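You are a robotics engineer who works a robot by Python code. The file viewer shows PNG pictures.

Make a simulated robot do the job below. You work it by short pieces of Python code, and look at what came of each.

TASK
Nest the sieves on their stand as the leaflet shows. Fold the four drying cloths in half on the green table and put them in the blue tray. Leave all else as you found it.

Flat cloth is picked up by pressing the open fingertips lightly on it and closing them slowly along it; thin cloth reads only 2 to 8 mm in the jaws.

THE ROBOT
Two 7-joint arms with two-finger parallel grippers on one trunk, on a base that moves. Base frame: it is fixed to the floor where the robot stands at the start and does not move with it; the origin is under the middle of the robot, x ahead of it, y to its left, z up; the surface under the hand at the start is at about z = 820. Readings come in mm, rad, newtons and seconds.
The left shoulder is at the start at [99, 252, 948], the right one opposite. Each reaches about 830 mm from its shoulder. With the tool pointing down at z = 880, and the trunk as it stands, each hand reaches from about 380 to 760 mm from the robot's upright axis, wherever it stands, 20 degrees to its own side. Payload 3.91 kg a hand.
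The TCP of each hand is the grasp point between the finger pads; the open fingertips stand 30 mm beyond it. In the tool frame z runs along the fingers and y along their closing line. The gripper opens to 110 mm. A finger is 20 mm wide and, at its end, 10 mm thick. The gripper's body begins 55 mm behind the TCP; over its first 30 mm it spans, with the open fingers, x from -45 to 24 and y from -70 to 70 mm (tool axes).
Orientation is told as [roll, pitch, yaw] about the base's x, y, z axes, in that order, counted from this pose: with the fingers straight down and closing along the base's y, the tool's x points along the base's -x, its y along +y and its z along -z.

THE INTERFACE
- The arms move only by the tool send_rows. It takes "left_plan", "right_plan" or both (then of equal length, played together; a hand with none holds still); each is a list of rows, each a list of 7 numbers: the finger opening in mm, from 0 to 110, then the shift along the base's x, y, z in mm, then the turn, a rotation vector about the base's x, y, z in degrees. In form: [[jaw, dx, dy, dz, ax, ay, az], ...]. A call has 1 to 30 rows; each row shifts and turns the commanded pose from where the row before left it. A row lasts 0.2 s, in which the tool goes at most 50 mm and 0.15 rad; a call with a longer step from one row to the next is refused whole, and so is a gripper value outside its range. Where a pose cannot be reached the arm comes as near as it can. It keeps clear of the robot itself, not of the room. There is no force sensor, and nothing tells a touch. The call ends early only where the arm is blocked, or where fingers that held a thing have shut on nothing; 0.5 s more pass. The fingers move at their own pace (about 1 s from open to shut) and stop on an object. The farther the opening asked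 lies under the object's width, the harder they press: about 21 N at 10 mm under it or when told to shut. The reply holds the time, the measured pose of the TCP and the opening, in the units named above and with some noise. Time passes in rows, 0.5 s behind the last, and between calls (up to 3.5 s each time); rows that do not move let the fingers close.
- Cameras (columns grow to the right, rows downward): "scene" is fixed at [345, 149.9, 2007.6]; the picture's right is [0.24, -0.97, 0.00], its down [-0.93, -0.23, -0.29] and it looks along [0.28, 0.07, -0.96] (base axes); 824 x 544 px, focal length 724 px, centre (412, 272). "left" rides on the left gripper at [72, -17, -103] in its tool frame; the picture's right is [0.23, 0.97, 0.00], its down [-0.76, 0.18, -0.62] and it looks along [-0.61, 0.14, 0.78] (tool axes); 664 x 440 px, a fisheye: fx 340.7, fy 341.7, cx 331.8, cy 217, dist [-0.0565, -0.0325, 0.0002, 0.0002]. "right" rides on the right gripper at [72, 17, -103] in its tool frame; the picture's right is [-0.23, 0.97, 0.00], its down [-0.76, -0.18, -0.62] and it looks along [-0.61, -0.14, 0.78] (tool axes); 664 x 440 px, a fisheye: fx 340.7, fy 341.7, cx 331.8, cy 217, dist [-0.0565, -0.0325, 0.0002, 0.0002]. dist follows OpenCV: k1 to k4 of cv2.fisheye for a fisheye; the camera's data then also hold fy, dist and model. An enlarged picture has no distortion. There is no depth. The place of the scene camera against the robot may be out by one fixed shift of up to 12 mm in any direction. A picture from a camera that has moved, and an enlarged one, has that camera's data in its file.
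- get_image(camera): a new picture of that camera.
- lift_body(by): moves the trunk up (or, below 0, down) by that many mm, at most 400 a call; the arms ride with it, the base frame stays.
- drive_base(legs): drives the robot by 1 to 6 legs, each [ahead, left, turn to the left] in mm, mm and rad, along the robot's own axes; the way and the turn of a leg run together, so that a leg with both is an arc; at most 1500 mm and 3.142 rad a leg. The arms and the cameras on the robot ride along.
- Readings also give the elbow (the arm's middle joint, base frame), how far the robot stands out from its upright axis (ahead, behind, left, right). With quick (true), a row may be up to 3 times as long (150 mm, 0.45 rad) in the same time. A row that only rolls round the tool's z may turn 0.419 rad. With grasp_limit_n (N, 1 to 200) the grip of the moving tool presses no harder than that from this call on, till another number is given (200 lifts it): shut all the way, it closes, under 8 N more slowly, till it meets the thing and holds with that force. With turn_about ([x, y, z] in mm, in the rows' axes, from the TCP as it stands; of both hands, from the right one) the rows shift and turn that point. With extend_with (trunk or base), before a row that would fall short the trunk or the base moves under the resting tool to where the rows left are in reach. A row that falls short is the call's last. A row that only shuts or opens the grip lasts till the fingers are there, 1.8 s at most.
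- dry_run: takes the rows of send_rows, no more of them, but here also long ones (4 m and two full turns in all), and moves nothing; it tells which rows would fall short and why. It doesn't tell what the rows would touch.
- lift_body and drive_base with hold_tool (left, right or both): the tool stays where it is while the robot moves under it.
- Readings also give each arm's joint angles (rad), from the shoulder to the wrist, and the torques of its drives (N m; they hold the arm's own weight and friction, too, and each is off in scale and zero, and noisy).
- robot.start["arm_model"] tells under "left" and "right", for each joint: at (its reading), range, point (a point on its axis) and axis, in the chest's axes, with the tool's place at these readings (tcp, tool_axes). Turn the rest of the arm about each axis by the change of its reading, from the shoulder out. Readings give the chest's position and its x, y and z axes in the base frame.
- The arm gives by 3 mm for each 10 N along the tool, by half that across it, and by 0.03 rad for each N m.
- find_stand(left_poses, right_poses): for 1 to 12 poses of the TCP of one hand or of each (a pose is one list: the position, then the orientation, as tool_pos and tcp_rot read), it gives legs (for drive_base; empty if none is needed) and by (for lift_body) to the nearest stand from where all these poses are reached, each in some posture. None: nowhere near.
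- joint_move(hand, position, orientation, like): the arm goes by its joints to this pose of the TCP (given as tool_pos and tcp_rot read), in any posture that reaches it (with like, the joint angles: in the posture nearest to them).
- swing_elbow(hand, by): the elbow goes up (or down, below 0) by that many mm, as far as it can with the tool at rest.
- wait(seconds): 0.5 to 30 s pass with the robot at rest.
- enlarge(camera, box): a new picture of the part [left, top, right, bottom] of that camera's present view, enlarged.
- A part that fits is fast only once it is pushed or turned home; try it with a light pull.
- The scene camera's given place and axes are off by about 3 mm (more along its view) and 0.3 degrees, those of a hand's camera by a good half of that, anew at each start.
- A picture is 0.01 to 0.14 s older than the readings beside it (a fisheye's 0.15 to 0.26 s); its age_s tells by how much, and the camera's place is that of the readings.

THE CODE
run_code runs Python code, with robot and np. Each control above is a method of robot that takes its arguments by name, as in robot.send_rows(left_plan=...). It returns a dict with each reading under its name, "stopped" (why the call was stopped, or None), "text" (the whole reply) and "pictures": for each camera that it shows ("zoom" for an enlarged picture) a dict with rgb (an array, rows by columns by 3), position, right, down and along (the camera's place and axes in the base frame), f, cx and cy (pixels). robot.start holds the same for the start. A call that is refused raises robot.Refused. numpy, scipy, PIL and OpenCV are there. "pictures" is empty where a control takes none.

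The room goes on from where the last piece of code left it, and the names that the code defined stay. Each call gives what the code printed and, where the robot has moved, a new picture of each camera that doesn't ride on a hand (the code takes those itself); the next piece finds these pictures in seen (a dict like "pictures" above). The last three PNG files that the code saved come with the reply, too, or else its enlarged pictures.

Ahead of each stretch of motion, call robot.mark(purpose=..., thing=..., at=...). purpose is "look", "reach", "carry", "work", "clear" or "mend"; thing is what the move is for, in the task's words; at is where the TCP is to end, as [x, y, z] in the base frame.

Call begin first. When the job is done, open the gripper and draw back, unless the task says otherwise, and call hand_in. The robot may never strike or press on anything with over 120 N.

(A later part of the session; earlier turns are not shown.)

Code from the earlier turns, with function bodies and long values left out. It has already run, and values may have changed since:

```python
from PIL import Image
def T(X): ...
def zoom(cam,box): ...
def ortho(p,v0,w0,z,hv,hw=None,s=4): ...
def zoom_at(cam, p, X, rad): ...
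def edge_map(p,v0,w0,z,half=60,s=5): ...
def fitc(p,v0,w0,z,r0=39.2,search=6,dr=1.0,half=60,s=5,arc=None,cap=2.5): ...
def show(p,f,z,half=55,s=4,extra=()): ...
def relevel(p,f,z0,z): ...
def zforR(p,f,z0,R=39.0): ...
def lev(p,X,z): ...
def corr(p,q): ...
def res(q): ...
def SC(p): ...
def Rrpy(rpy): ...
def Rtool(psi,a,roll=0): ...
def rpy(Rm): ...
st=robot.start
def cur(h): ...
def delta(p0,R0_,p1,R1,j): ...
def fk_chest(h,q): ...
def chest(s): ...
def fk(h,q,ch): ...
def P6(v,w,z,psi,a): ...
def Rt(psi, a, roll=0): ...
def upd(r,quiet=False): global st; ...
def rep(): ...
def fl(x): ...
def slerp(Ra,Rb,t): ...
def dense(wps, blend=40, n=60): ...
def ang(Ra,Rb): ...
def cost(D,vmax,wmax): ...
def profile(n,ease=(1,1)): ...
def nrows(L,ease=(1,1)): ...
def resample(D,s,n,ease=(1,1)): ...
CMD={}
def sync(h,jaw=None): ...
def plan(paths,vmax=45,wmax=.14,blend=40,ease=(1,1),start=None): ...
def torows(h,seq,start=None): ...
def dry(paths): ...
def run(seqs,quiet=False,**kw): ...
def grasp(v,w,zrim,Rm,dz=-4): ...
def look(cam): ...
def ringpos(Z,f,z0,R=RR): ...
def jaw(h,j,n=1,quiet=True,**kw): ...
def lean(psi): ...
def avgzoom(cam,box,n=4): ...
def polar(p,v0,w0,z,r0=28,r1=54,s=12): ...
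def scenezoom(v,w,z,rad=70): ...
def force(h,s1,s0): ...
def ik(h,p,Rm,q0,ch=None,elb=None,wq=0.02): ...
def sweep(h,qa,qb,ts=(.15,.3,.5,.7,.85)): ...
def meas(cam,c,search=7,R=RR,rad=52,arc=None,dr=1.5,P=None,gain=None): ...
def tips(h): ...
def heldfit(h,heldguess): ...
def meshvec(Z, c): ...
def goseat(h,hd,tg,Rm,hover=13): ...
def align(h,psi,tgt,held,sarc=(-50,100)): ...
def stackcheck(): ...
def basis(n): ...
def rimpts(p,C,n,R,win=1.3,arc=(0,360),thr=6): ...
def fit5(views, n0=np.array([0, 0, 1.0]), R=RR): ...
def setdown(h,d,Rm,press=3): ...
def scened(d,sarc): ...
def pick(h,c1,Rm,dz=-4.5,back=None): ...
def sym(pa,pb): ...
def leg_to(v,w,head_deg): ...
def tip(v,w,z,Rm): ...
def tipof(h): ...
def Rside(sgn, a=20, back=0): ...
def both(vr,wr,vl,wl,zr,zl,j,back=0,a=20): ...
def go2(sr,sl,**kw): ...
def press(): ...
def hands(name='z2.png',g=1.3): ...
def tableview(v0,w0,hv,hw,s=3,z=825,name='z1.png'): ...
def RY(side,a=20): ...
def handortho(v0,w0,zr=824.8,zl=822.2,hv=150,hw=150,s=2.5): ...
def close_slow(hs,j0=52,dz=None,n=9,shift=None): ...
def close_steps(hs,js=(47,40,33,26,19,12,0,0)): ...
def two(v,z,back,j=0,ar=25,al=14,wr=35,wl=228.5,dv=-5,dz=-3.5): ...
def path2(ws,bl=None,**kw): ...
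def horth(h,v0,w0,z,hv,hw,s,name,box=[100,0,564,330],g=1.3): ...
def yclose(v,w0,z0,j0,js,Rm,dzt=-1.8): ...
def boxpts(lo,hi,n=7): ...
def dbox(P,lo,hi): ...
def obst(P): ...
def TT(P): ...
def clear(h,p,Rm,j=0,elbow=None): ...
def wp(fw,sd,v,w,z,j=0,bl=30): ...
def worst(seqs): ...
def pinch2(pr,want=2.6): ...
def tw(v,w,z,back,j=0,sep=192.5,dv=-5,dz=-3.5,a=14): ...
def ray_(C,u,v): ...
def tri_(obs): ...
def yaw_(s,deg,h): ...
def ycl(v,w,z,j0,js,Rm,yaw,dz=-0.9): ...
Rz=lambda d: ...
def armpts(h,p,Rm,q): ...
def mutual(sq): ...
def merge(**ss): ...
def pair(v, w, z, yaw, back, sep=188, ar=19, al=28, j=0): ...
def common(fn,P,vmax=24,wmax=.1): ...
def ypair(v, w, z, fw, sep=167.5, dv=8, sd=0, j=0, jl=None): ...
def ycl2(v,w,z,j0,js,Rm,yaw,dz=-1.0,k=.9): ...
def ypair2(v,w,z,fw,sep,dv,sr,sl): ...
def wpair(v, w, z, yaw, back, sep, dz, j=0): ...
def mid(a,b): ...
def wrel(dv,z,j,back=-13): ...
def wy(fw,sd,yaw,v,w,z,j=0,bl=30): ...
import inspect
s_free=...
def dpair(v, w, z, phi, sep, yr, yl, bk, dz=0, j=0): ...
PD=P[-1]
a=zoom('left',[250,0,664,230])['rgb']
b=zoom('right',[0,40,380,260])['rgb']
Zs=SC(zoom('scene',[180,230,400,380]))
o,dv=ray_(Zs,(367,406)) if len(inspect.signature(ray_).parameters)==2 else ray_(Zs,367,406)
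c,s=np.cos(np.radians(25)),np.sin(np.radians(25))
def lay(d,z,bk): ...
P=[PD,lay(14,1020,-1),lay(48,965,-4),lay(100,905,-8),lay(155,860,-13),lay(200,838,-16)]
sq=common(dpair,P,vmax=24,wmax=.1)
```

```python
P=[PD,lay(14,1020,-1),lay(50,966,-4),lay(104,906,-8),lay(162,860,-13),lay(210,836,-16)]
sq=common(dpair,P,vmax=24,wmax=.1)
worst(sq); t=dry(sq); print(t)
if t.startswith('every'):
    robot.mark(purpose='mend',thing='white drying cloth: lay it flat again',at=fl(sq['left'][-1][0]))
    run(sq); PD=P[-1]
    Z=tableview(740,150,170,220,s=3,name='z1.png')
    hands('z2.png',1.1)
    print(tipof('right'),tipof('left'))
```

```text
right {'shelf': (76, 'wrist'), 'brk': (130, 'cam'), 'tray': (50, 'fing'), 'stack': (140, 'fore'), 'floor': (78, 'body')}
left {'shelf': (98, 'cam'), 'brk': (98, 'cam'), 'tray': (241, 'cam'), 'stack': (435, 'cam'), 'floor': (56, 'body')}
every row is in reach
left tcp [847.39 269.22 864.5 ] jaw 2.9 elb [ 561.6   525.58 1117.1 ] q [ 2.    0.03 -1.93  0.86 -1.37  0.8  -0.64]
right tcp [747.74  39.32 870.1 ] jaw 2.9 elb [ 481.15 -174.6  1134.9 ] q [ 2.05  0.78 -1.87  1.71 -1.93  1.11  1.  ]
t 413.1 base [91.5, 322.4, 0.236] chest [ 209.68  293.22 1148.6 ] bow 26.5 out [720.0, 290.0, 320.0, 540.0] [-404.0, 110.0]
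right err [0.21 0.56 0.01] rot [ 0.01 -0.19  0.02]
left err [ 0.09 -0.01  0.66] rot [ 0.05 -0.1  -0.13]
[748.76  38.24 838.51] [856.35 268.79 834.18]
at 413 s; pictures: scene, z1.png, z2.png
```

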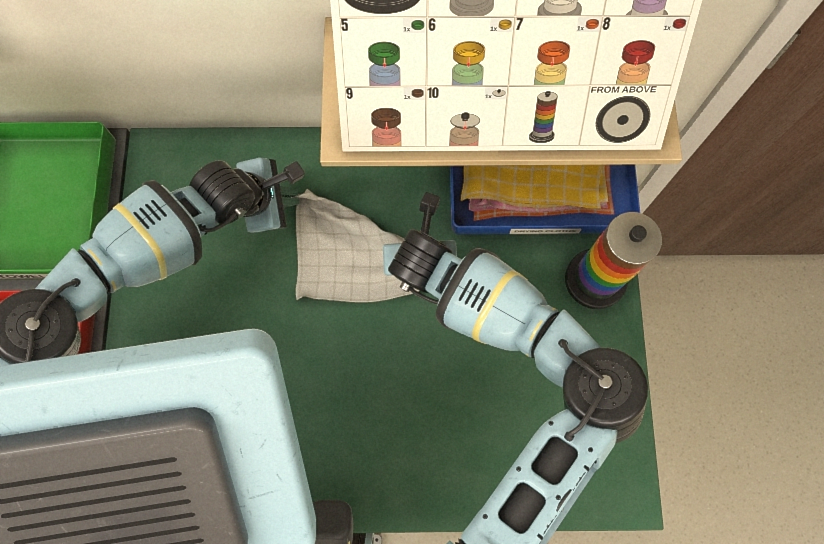

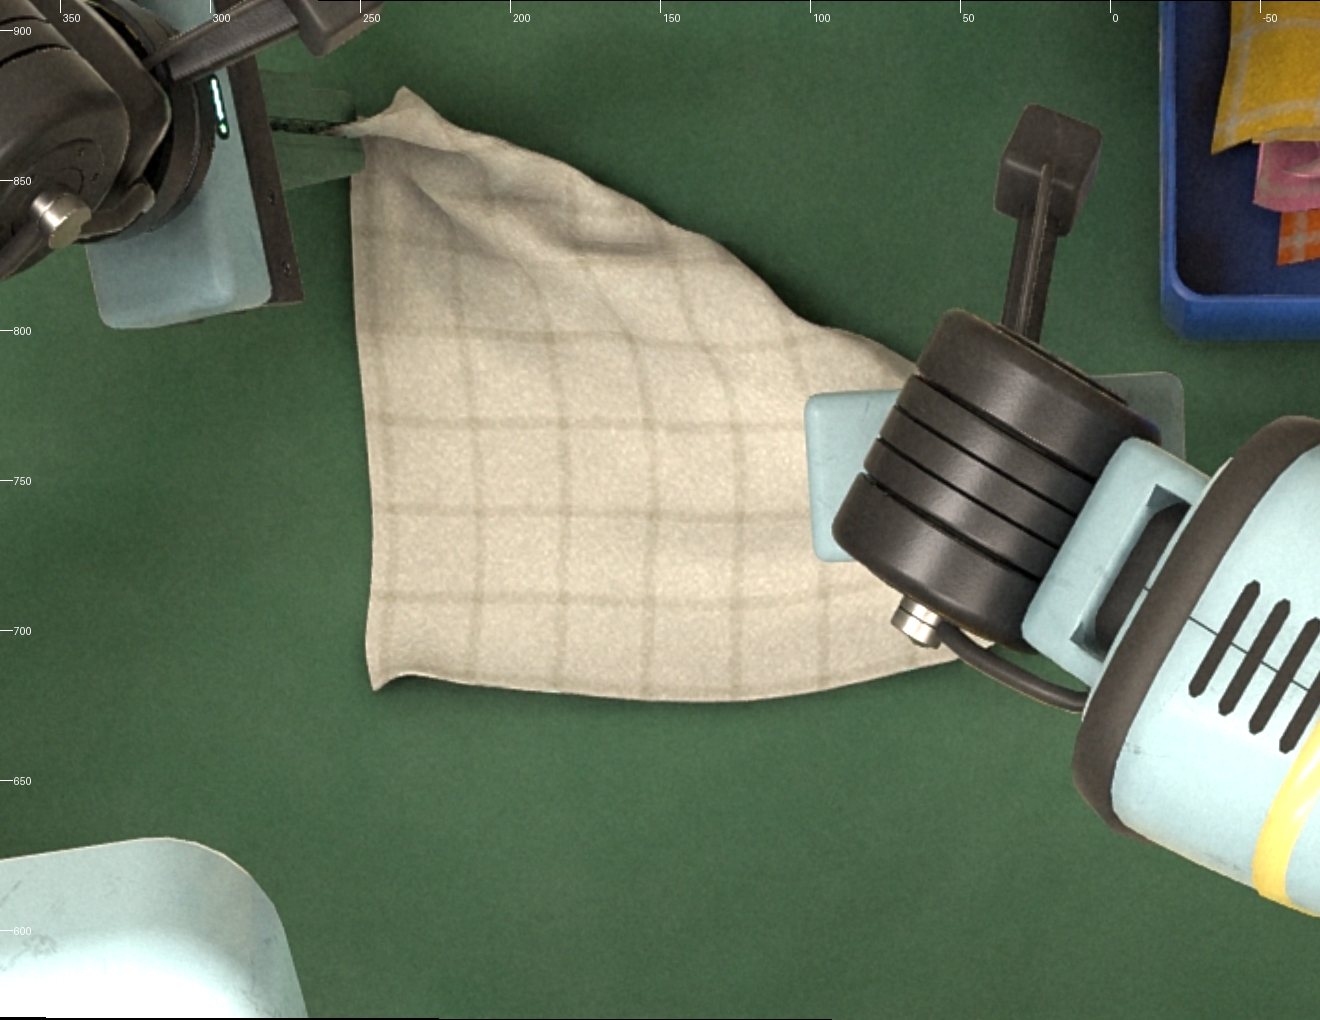

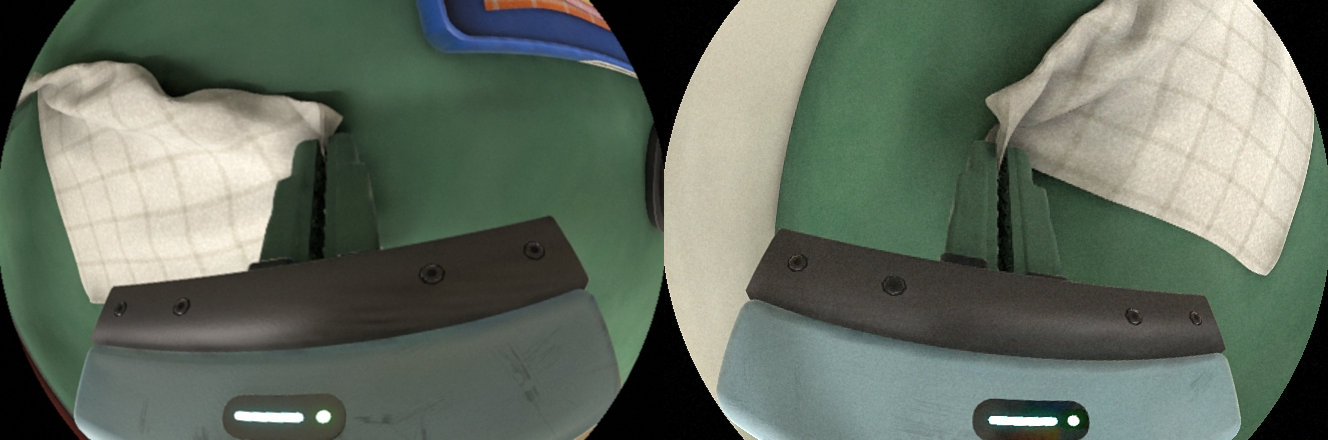

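```python
Ar=CMD['right'][1]; Al=CMD['left'][1]
Rr=Rz(10)@Rside(1,14,0); Rl=Rz(-4)@Rside(-1,20,0)
r1=[(tip(748.5,38,837,Ar),Ar,14),(tip(748.5,30,835,Ar),Ar,22),(tip(748.5,19,833,Ar),Ar,28),(tip(748.5,8,834,Ar),Ar,32),(tip(747,0,844,Ar),Ar,34)]
l1=[(tip(856,269,834,Al),Al,14),(tip(857,270,834,Al),Al,24),(tip(858,274,836,Al),Al,32),(tip(858,282,844,Al),Al,36),(tip(854,286,858,Al),Al,38)]
s2=plan({'right':[(tip(735,4,870,slerp(Ar,Rr,.2)),slerp(Ar,Rr,.2),38,15),(tip(712,38,868,Rr),Rr,40,20)],
         'left':[(tip(815,280,884,slerp(Al,Rl,.25)),slerp(Al,Rl,.25),38,20),(tip(698,226,864,Rl),Rl,40,20)]},vmax=40,wmax=.145,ease=(0,1),start={'right':r1[-1],'left':l1[-1]})
sq={'right':r1+list(s2['right']),'left':l1+list(s2['left'])}
print(len(sq['left'])); worst(sq); print(mutual(sq)); print(dry(sq))
Zl=horth('left',700,210,824,50,60,8,'z1.png',box=[480,130,664,330],g=1.0)
```

```text
18
right {'shelf': (26, 'wrist'), 'brk': (130, 'cam'), 'tray': (32, 'fing'), 'stack': (115, 'fore'), 'floor': (72, 'body')}
left {'shelf': (63, 'cam'), 'brk': (98, 'cam'), 'tray': (224, 'fing'), 'stack': (380, 'cam'), 'floor': (57, 'body')}
[127, 135, 148, 165, 174, 175, 176, 171, 155, 139, 123, 109, 95, 83, 72, 58, 48, 43]
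every row is in reach
at 413 s; pictures: scene, z1.png
```

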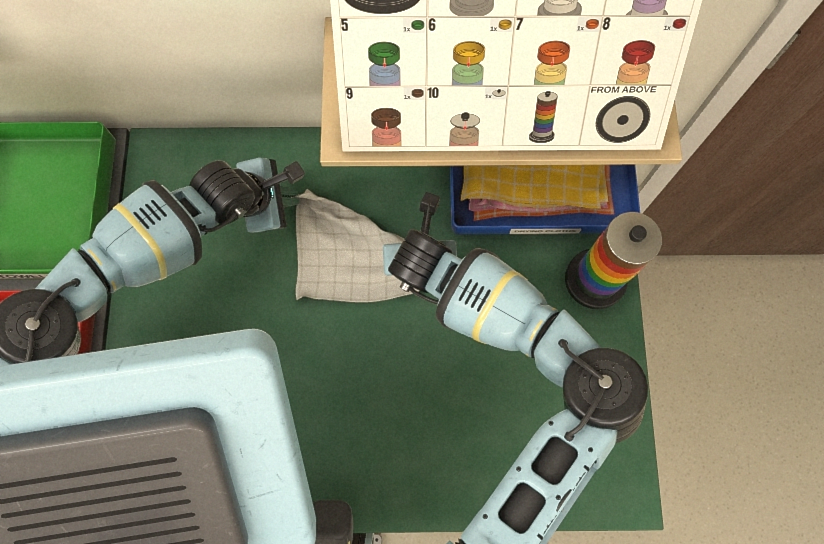

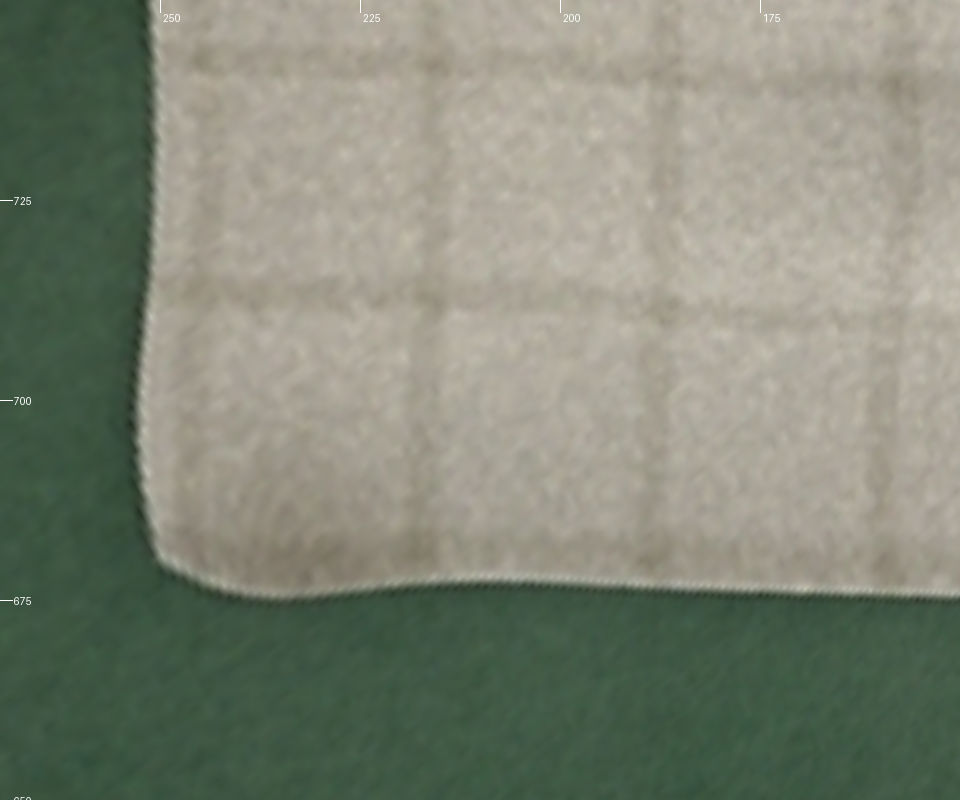

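```python
r1=[(tip(748.5,38,837,Ar),Ar,14),(tip(748.5,30,835,Ar),Ar,22),(tip(748,19,833,Ar),Ar,28),(tip(746,8,834,Ar),Ar,32),(tip(741,0,843,Ar),Ar,34)]
s2=plan({'right':[(tip(720,2,864,slerp(Ar,Rr,.2)),slerp(Ar,Rr,.2),38,15),(tip(709,38,864,Rr),Rr,40,20)],
         'left':[(tip(812,282,880,slerp(Al,Rl,.25)),slerp(Al,Rl,.25),38,20),(tip(694,226,862,Rl),Rl,40,20)]},vmax=40,wmax=.145,ease=(0,1),start={'right':r1[-1],'left':l1[-1]})
sq={'right':r1+list(s2['right']),'left':l1+list(s2['left'])}
worst(sq); print(mutual(sq)); t=dry(sq); print(t)
if t.startswith('every'):
    robot.mark(purpose='mend',thing='white drying cloth: let go and reach for its near corners',at=fl(sq['left'][-1][0]))
    run(sq); s_free=st
    Zr=horth('right',715,55,824,65,75,7,'z1.png',box=[130,0,534,280],g=1.0)
    Zl=horth('left',705,205,824,65,75,7,'z3.png',box=[130,0,534,280],g=1.1)
    hands('z2.png',1.1)
    print(tipof('right'),tipof('left'))
```

```text
right {'shelf': (31, 'wrist'), 'brk': (130, 'cam'), 'tray': (33, 'fing'), 'stack': (116, 'fore'), 'floor': (72, 'body')}
left {'shelf': (67, 'cam'), 'brk': (98, 'cam'), 'tray': (225, 'fing'), 'stack': (379, 'cam'), 'floor': (57, 'body')}
[127, 135, 148, 166, 177, 181, 184, 175, 159, 142, 126, 111, 97, 84, 73, 59, 48, 43]
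every row is in reach
left tcp [692.97 226.77 893.8 ] jaw 38.7 elb [ 562.28  556.21 1156.8 ] q [ 2.1   0.12 -1.9   1.35 -1.25  0.97 -0.52]
right tcp [709.54  40.64 895.8 ] jaw 38.1 elb [ 472.7  -183.74 1138.9 ] q [ 2.04  0.82 -1.77  1.56 -1.34  1.25 -1.07]
t 417.2 base [91.5, 322.4, 0.236] chest [ 208.76  293.24 1151.3 ] bow 26.2 out [610.0, 290.0, 340.0, 550.0] [-404.0, 110.0]
right err [0.96 0.23 0.27] rot [ 0.09  0.04 -0.08]
left err [-1.09 -0.09  0.19] rot [ 0.15 -0.19 -0.07]
[709.95  38.28 864.27] [693.03 225.97 862.19]
at 417 s; pictures: scene, z1.png, z3.png, z2.png
```

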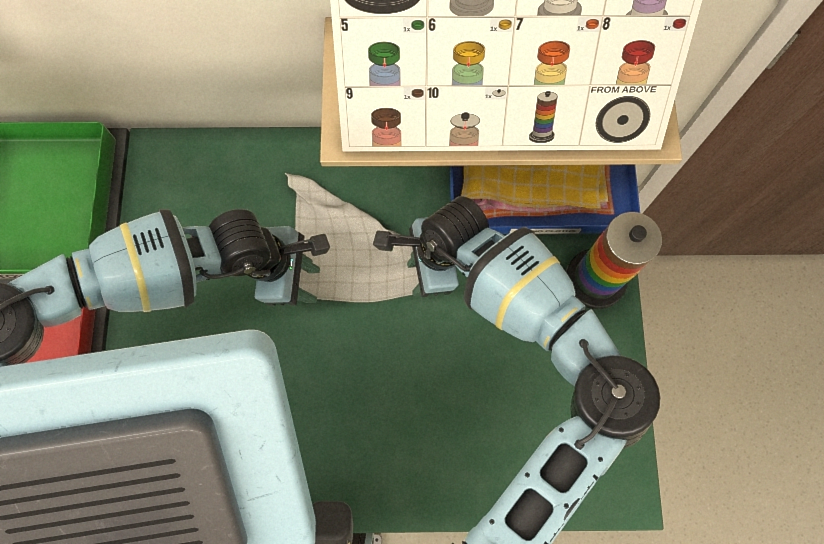

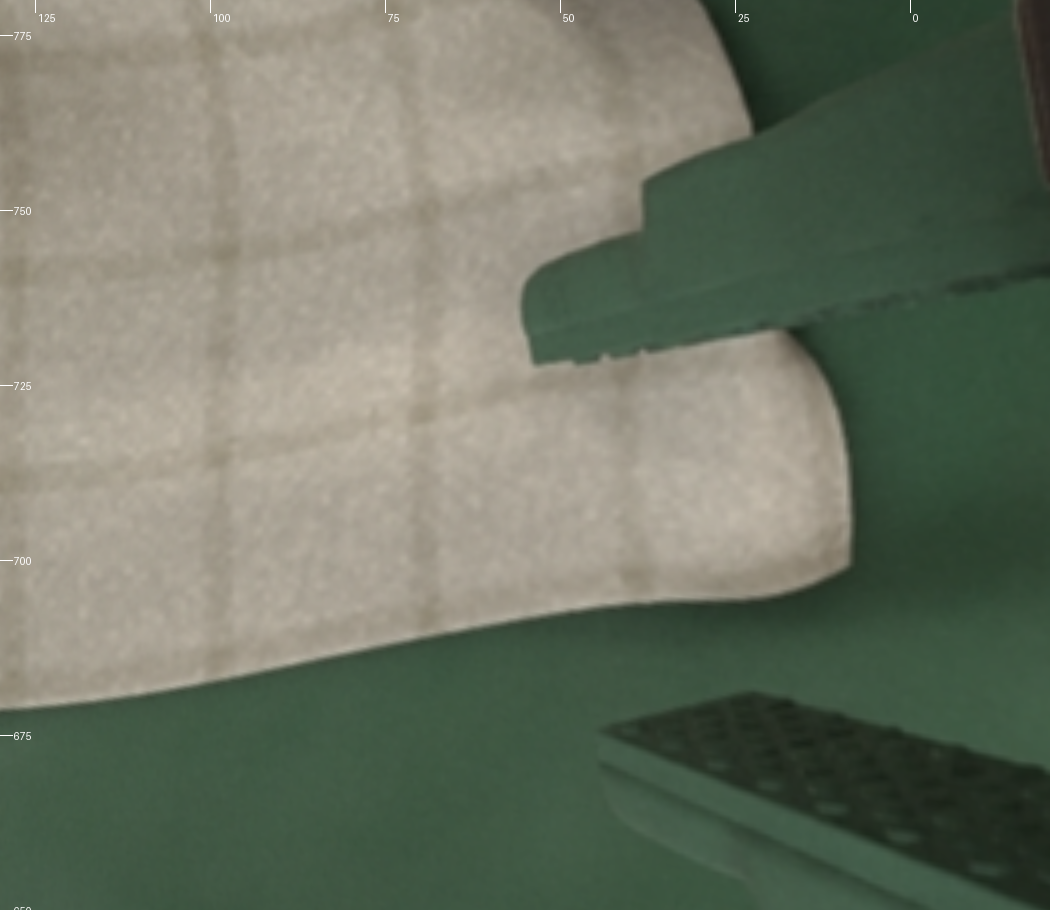

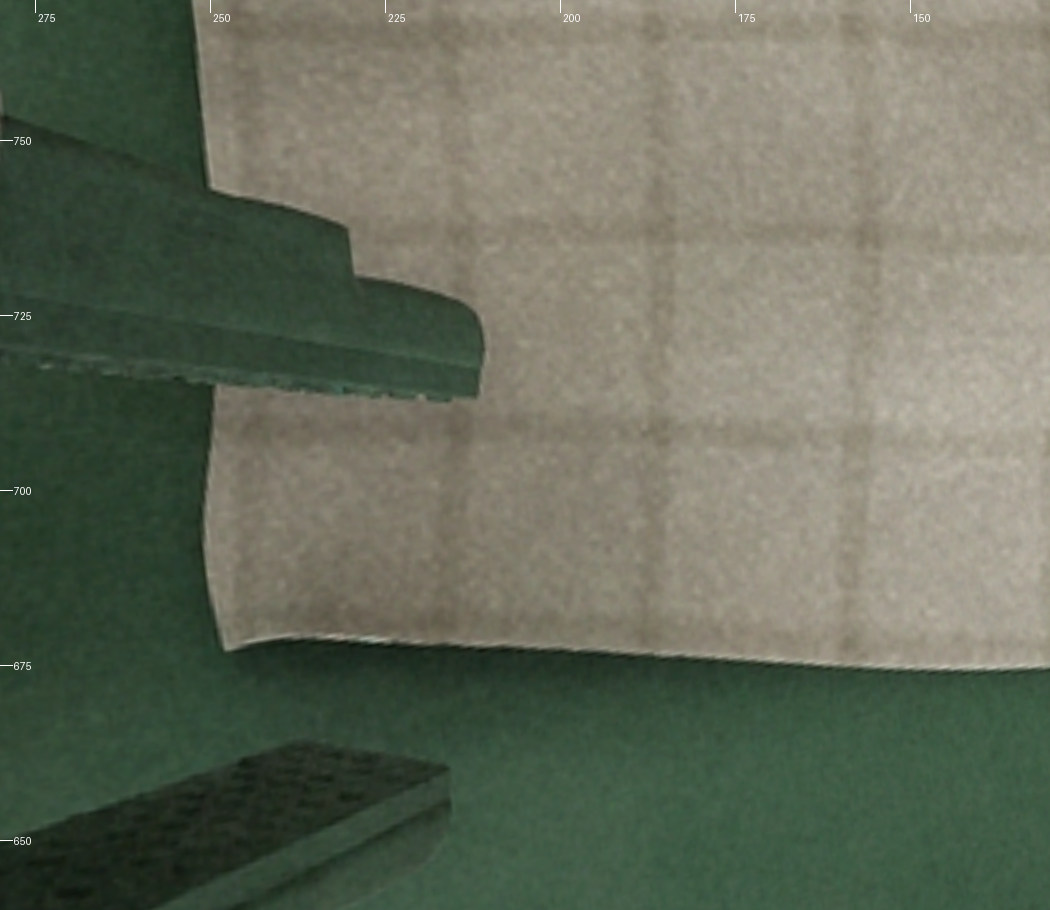

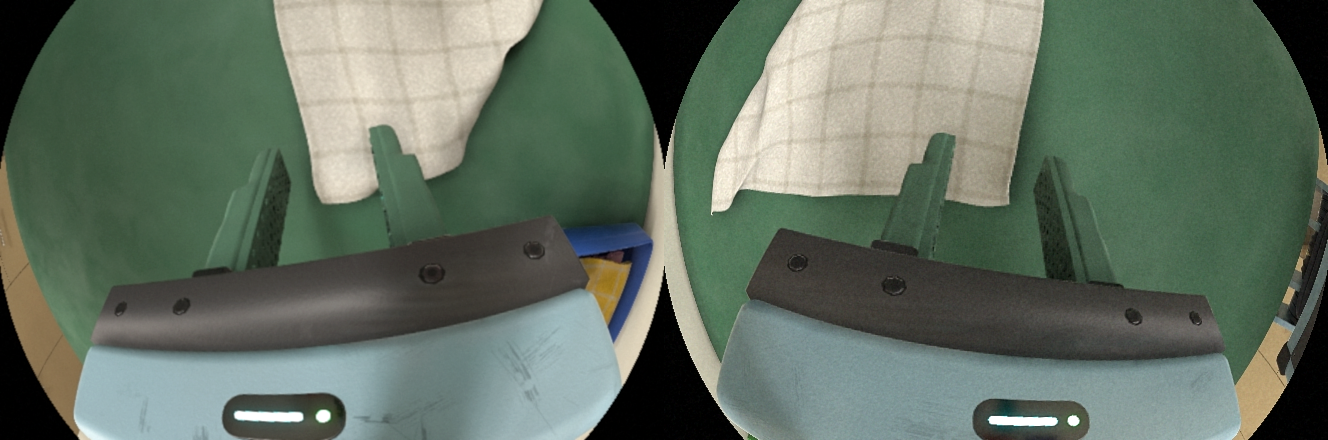

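```python
Rr=Rz(10)@Rside(1,14,-1.5); Rl=Rz(-4)@Rside(-1,20,-1.5)
pr=(707.5,38.5); pl=(692.6,220.5)
robot.mark(purpose='reach',thing='white drying cloth: its two near corners',at=fl(tip(*pr,820.8,Rr)))
sq={'right':[(tip(*pr,z,Rr),Rr,38) for z in (850,833,824,820.8)],'left':[(tip(pl[0],pl[1]+dw,z,Rl),Rl,38.7) for z,dw in ((847,3),(829,1),(819.5,0),(816,0))]}
print(mutual(sq))
run(sq,quiet=True); o=press()
Zr=horth('right',712,45,824,45,50,7,'z1.png',box=[200,60,480,260],g=1.0)
Zl=horth('left',697,215,821,45,50,7,'z3.png',box=[190,60,470,260],g=1.1)
Image.fromarray(np.hstack([np.array(Image.open('z3.png')),np.array(Image.open('z1.png'))])).save('z2.png')
import os; os.remove('z1.png'); os.remove('z3.png')
```

```text
[41, 39, 38, 38]
right tip [708.04  38.18 822.3 ] pressed 1.5 force [3.64 2.15 0.64] jaw 38.2
left tip [691.82 220.62 819.1 ] pressed 3.1 force [-0.5   3.23  8.22] jaw 38.7
at 418 s; pictures: scene, z2.png
```

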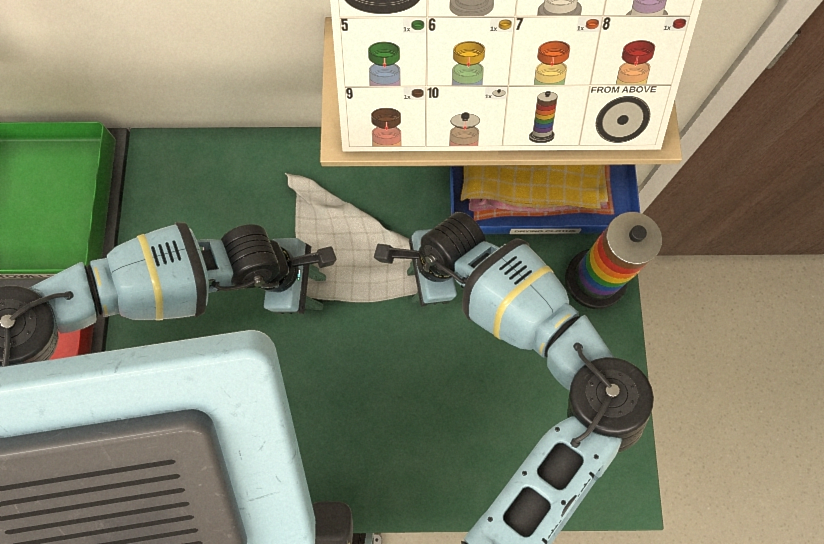

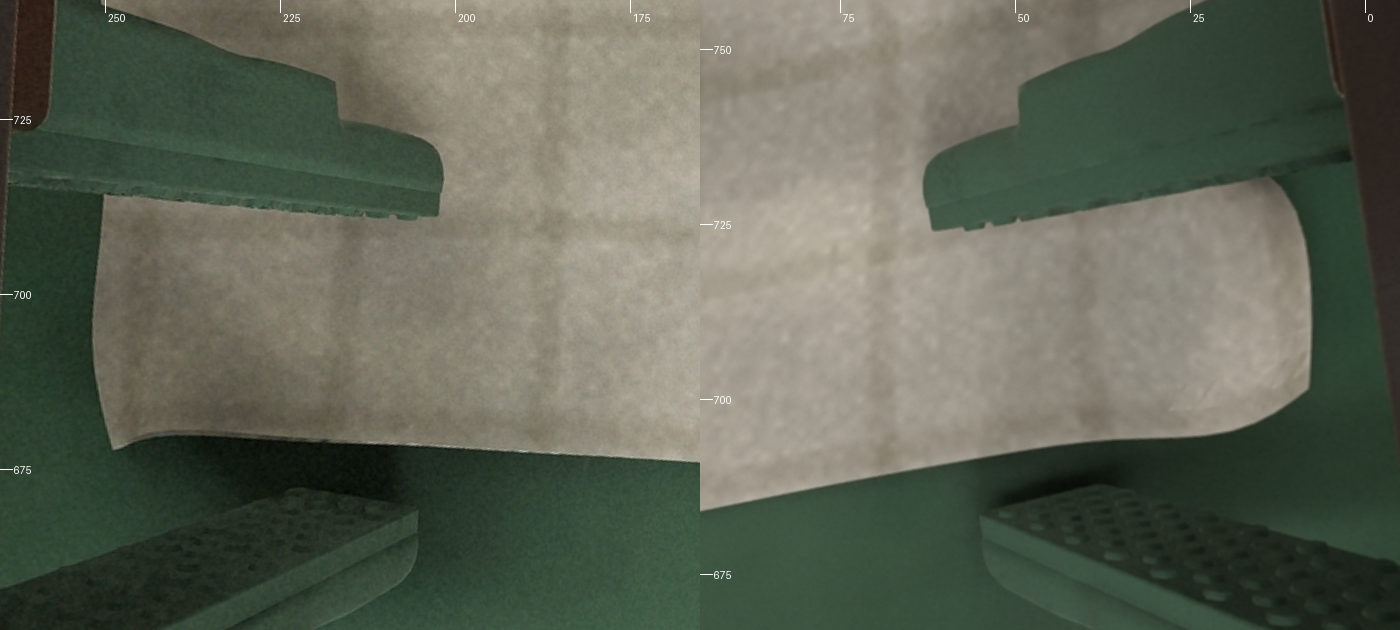

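```python
js=[33,28,23,18,13,8,0,0]
sq={'right':ycl(*pr,820.6,38,js,Rr,100,dz=-.8),'left':ycl(*pl,816,38.7,js,Rl,86,dz=-.8)}
print(mutual(sq))
robot.mark(purpose='reach',thing='white drying cloth: pinch its two near corners',at=fl(sq['right'][-1][0]))
run(sq,quiet=True); o=press()
a=zoom('left',[220,60,460,260])['rgb']; b=zoom('right',[200,60,440,260])['rgb']; Image.fromarray(np.hstack([a,b])).save('z2.png')
```

```text
[39, 39, 40, 40, 40, 41, 41, 41]
right tip [699.28  37.77 824.79] pressed 5.0 force [9.03 4.42 7.75] jaw 7.4
left tip [682.8  220.6  819.52] pressed 4.3 force [ 5.54 -0.63  8.14] jaw 3.1
at 420 s; pictures: scene, z2.png
```

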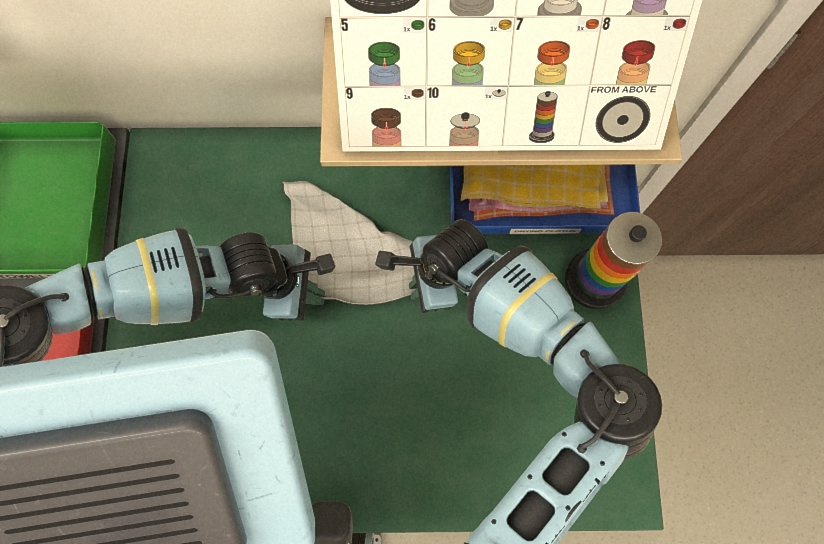

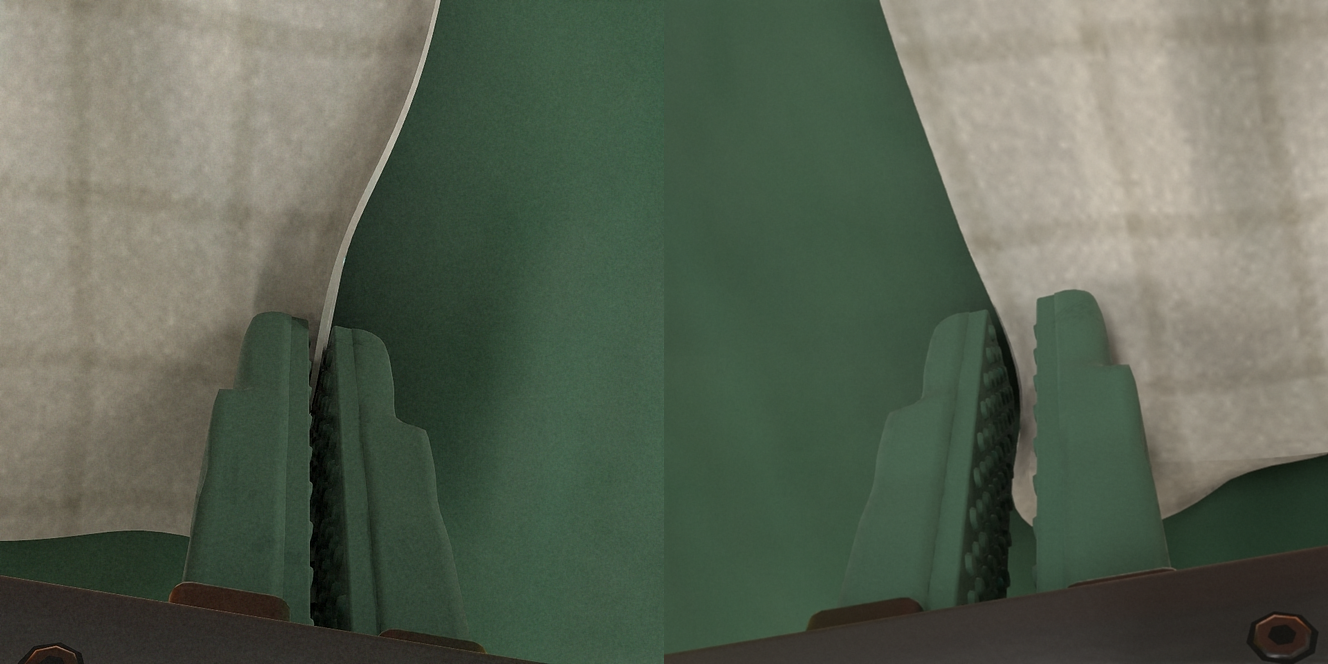

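```python
b=zoom('right',[270,120,390,240])['rgb']; Image.fromarray(b).save('z1.png')
hands('z2.png',1.1)
```

```text
at 420 s; pictures: z1.png, z2.png
```

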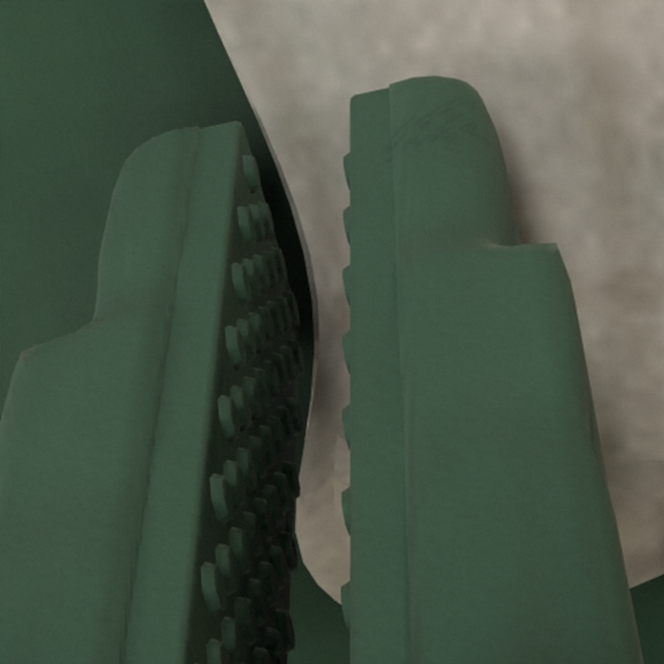

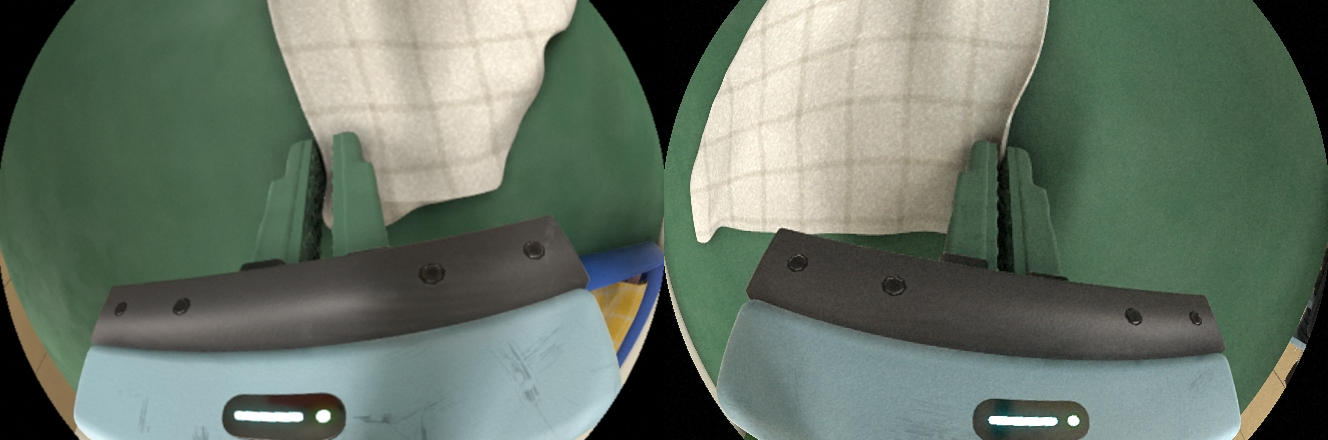

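```python
def tcmd(h): return T(CMD[h][0]+CMD[h][1]@np.array([-10.,0,30]))
a=tcmd('right'); b=tcmd('left'); print(a,b)
robot.mark(purpose='work',thing='white drying cloth: lift its near edge',at=fl(tip(a[0]+2,a[1],838,Rr)))
sq={'right':[(tip(a[0]+1,a[1],827,Rr),Rr,0),(tip(a[0]+2,a[1],833,Rr),Rr,0),(tip(a[0]+3,a[1],838,Rr),Rr,0)],
    'left':[(tip(b[0]+1,b[1],822,Rl),Rl,0),(tip(b[0]+2,b[1],828,Rl),Rl,0),(tip(b[0]+3,b[1],833,Rl),Rl,0)]}
try: run(sq,quiet=True)
except RuntimeError: pass
o=press()
a=zoom('left',[220,60,460,260])['rgb']; b=zoom('right',[200,60,440,260])['rgb']; Image.fromarray(np.hstack([a,b])).save('z2.png')
```

```text
[695.39  36.36 819.8 ] [680.03 221.38 815.2 ]
right tip [698.84  36.29 837.68] pressed -0.3 force [ 0.01 -0.28  0.14] jaw 2.2
left tip [682.95 221.01 833.4 ] pressed 0.4 force [-0.48  2.3   1.81] jaw 2.2
at 421 s; pictures: scene, z2.png
```

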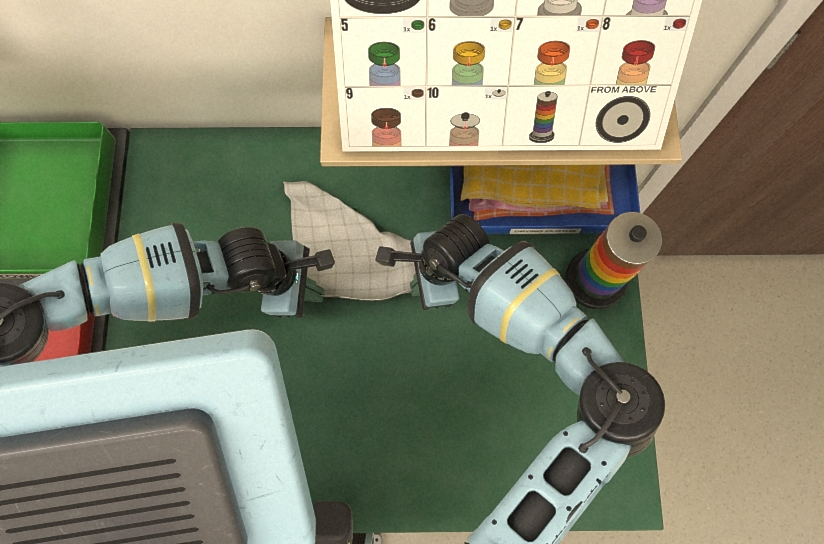

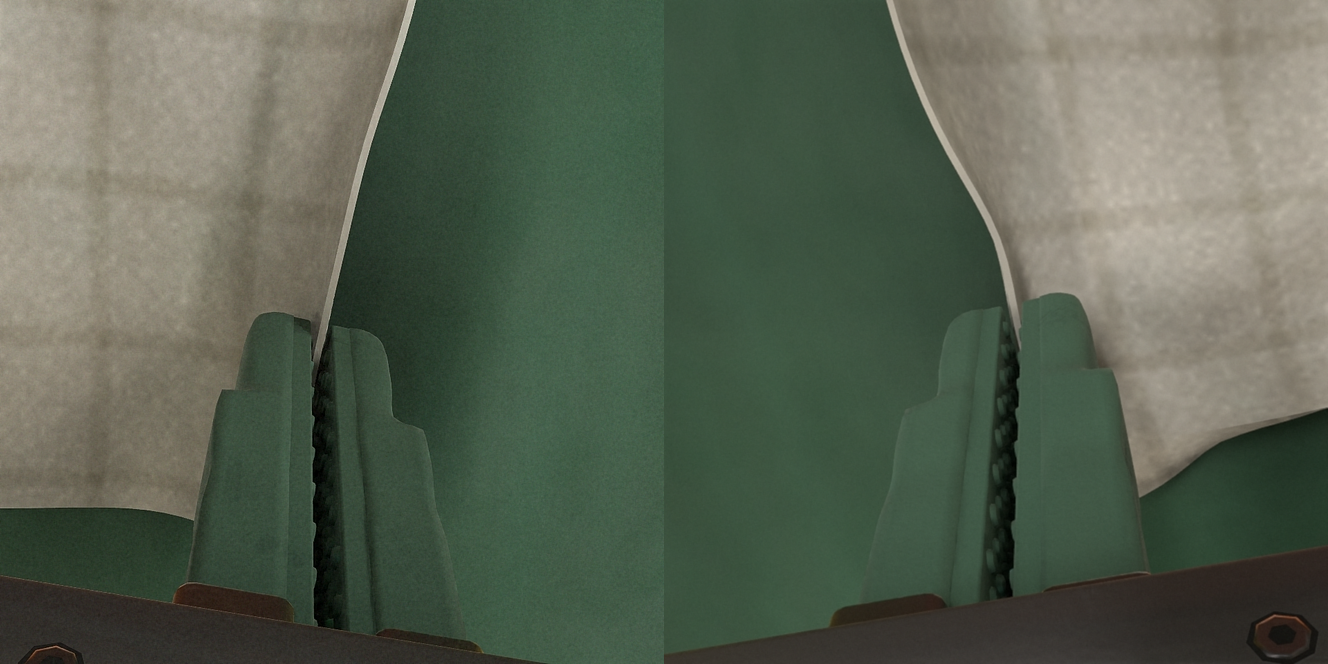

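```python
def wpair2(v,w,z,yaw,back,sep,dz,yr,yl,j=0):
    c,s=np.cos(np.radians(yaw)),np.sin(np.radians(yaw)); A=Rz(yaw+yr)@Rside(1,14,back); Bm=Rz(yaw+yl)@Rside(-1,20,back)
    return (tip(v+s*sep/2+5,w-c*sep/2,z+2+dz/2,A),A,j),(tip(v-s*sep/2+.5,w+c*sep/2+2,z-3-dz/2,Bm),Bm,j)
a=tcmd('right')-[5,0,2]; b=tcmd('left')-[.5,2,-3]; m=(a+b)/2; d=a-b; yaw=np.degrees(np.arctan2(d[0],-d[1])); sep=np.hypot(d[0],d[1])
p0=(m[0],m[1],m[2],yaw,-1.5,sep,d[2],10-yaw,-4-yaw); print(np.round(p0,1))
for w0 in (157,168,178):
    P=[(692,w0,1068,0,0,186,0)]+[(v,w0,z,0,bk,186,0) for v,z,bk in ((713,1046,-21),(760,1012,-48),(836,975,-60),(903,950,-61),(958,931,-61),(975,952,-67),(964,914,-60),(934,890,-47),(880,867,-33),(842,832,-14))]
    s=common(wpair,P); print(w0,len(s['left'])); worst(s); print(min(mutual(s)), max(clear('right',x[0],x[1])[0] for x in s['right']),max(clear('left',x[0],x[1])[0] for x in s['left']))
```

```text
[688.  127.9 836.    3.4  -1.5 183.3   0.    6.6  -7.4]
157 30
right {'shelf': (17, 'wrist'), 'brk': (39, 'cam'), 'tray': (29, 'body'), 'stack': (121, 'fore'), 'floor': (63, 'body')}
left {'shelf': (59, 'cam'), 'brk': (62, 'cam'), 'tray': (225, 'cam'), 'stack': (408, 'cam'), 'floor': (57, 'body')}
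51 578 617
168 30
right {'shelf': (17, 'wrist'), 'brk': (33, 'body'), 'tray': (38, 'body'), 'stack': (127, 'fore'), 'floor': (63, 'body')}
left {'shelf': (64, 'cam'), 'brk': (71, 'cam'), 'tray': (235, 'cam'), 'stack': (419, 'cam'), 'floor': (57, 'body')}
51 578 613
178 30
right {'shelf': (17, 'wrist'), 'brk': (24, 'body'), 'tray': (46, 'body'), 'stack': (131, 'fore'), 'floor': (63, 'body')}
left {'shelf': (69, 'cam'), 'brk': (79, 'cam'), 'tray': (244, 'cam'), 'stack': (429, 'cam'), 'floor': (57, 'body')}
51 578 610
at 421 s; pictures: none, as the robot has not moved
```

```python
P=[p0,(700,134,890,2.6,-1,183.5,0,5,-5.5),(706,152,980,1.2,0,184.5,0,2,-2.5),(692,172,1068,0,0,185,0,0,0)]
sq=common(wpair2,P,vmax=24); worst(sq); print(mutual(sq)); t=dry(sq); print(t)
if t.startswith('every'):
    robot.mark(purpose='work',thing='white drying cloth: lift it by two corners to fold it',at=fl(sq['right'][-1][0]))
    run(sq)
    hands('z2.png',1.1)
    c=zoom('scene',[220,190,440,335])['rgb']; Image.fromarray(c).save('z3.png')
```

```text
right {'shelf': (8, 'body'), 'brk': (124, 'body'), 'tray': (59, 'body'), 'stack': (117, 'fore'), 'floor': (94, 'body')}
left {'shelf': (47, 'cam'), 'brk': (152, 'body'), 'tray': (223, 'cam'), 'stack': (376, 'cam'), 'floor': (88, 'body')}
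[41, 42, 43, 43, 44, 45, 46, 47, 48, 49, 50, 50]
every row is in reach
left tcp [ 692.51  266.96 1096.5 ] jaw 2.2 elb [ 536.16  596.77 1260.9 ] q [ 2.41  0.25 -1.72  1.4  -1.05  1.27 -0.46]
right tcp [ 697.51   81.53 1101.4 ] jaw 2.2 elb [ 472.5  -168.34 1227.  ] q [ 2.37  0.76 -1.63  1.58 -1.16  1.55 -0.73]
t 424.1 base [91.5, 322.4, 0.236] chest [ 209.05  293.17 1151.4 ] bow 26.2 out [590.0, 290.0, 380.0, 530.0] [-404.0, 110.0]
right err [ 0.51 -0.42 -0.13] rot [ 0.12 -0.09  0.04]
left err [ 0.01 -0.41 -0.11] rot [ 0.17  0.04 -0.19]
at 427 s; pictures: scene, z2.png, z3.png
```

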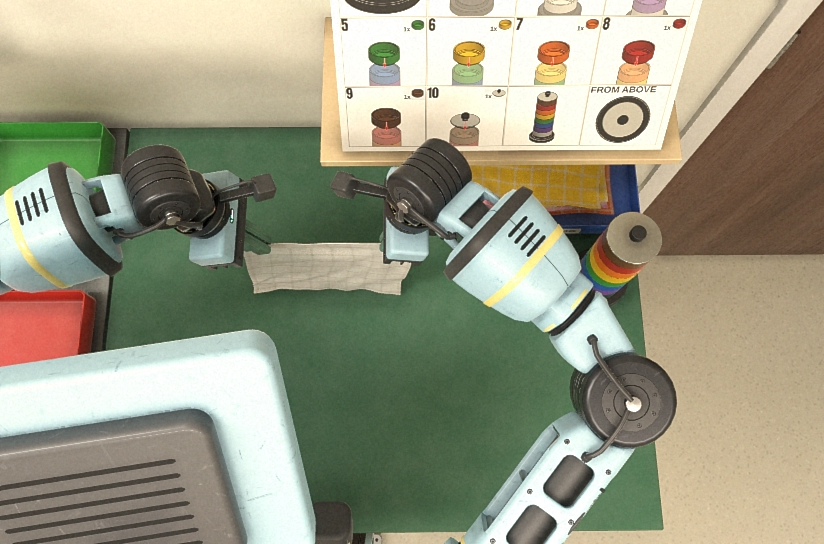

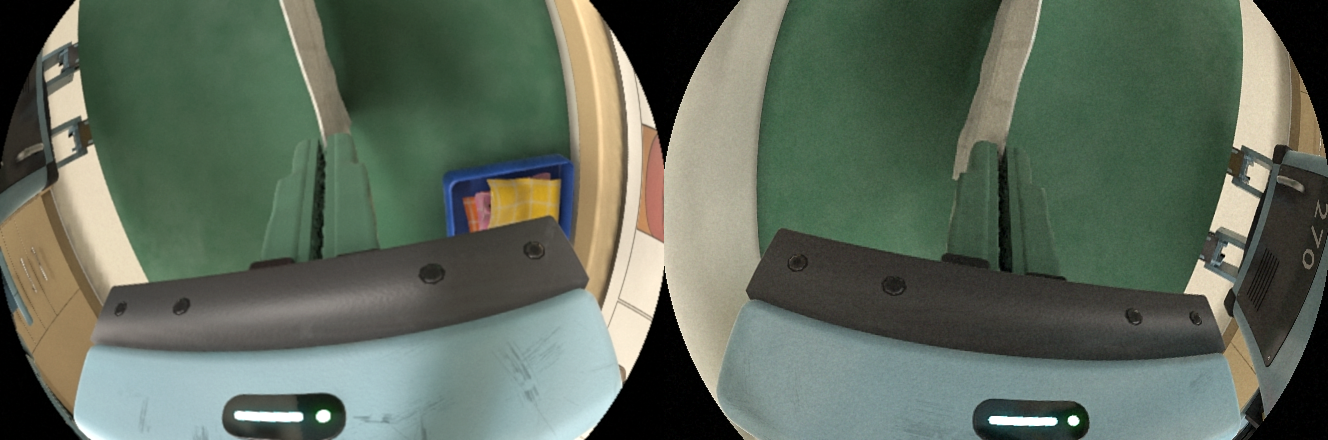

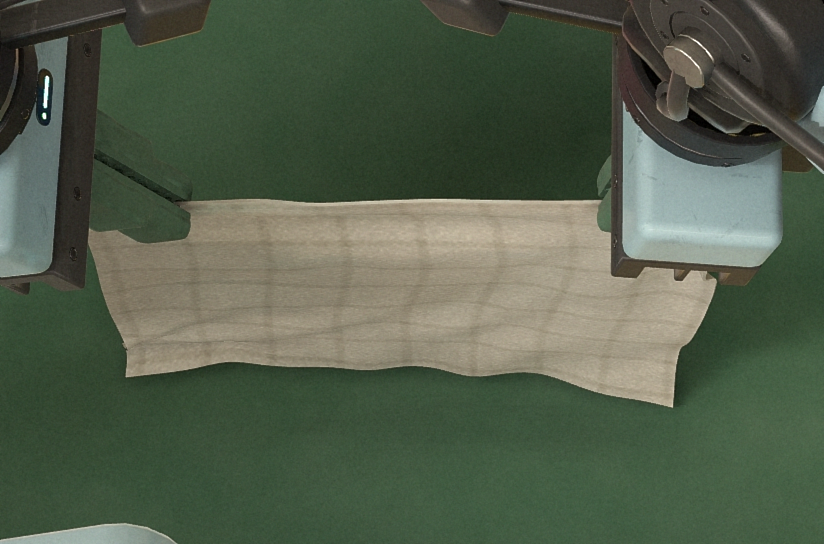

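```python
w0=172
P=[(692,w0,1068,0,0,185,0)]+[(v,w0,z,0,bk,185,0) for v,z,bk in ((713,1046,-21),(760,1012,-48),(836,975,-60),(903,950,-61),(958,931,-61),(975,952,-67))]
sq=common(wpair,P); worst(sq); print(min(mutual(sq))); t=dry(sq); print(t)
mn=min(v[0] for h in sq for s in sq[h] for k,v in clear(h,s[0],s[1],s[2])[1].items()); print(mn)
if t.startswith('every') and mn>=14:
    robot.mark(purpose='work',thing='white drying cloth: lay its lower half on the green table',at=fl(sq['right'][-1][0]))
    run(sq); PW=P[-1]
    Z=tableview(880,172,130,180,s=3.5,name='z1.png')
    hands('z2.png',1.1)
```

```text
right {'shelf': (27, 'wrist'), 'brk': (25, 'body'), 'tray': (53, 'body'), 'stack': (129, 'fore'), 'floor': (82, 'body')}
left {'shelf': (66, 'cam'), 'brk': (71, 'cam'), 'tray': (251, 'cam'), 'stack': (422, 'cam'), 'floor': (79, 'body')}
50
every row is in reach
25
left tcp [945.98 267.17 961.1 ] jaw 2.1 elb [ 562.26  523.25 1133.1 ] q [ 2.05  0.02 -2.07  0.9  -2.7   0.41  0.2 ]
right tcp [952.08  81.99 966.  ] jaw 2.1 elb [ 520.17 -112.25 1106.9 ] q [ 1.93  0.56 -1.73  1.18 -2.65  0.37 -0.28]
t 433.9 base [91.5, 322.4, 0.236] chest [ 209.41  292.97 1150.1 ] bow 26.4 out [820.0, 290.0, 320.0, 470.0] [-404.0, 110.0]
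right err [ 1.1   0.04 -0.32] rot [-0.04 -0.27 -0.04]
left err [-0.42 -0.19 -0.25] rot [ 0.01  0.13 -0.08]
at 434 s; pictures: scene, z1.png, z2.png
```

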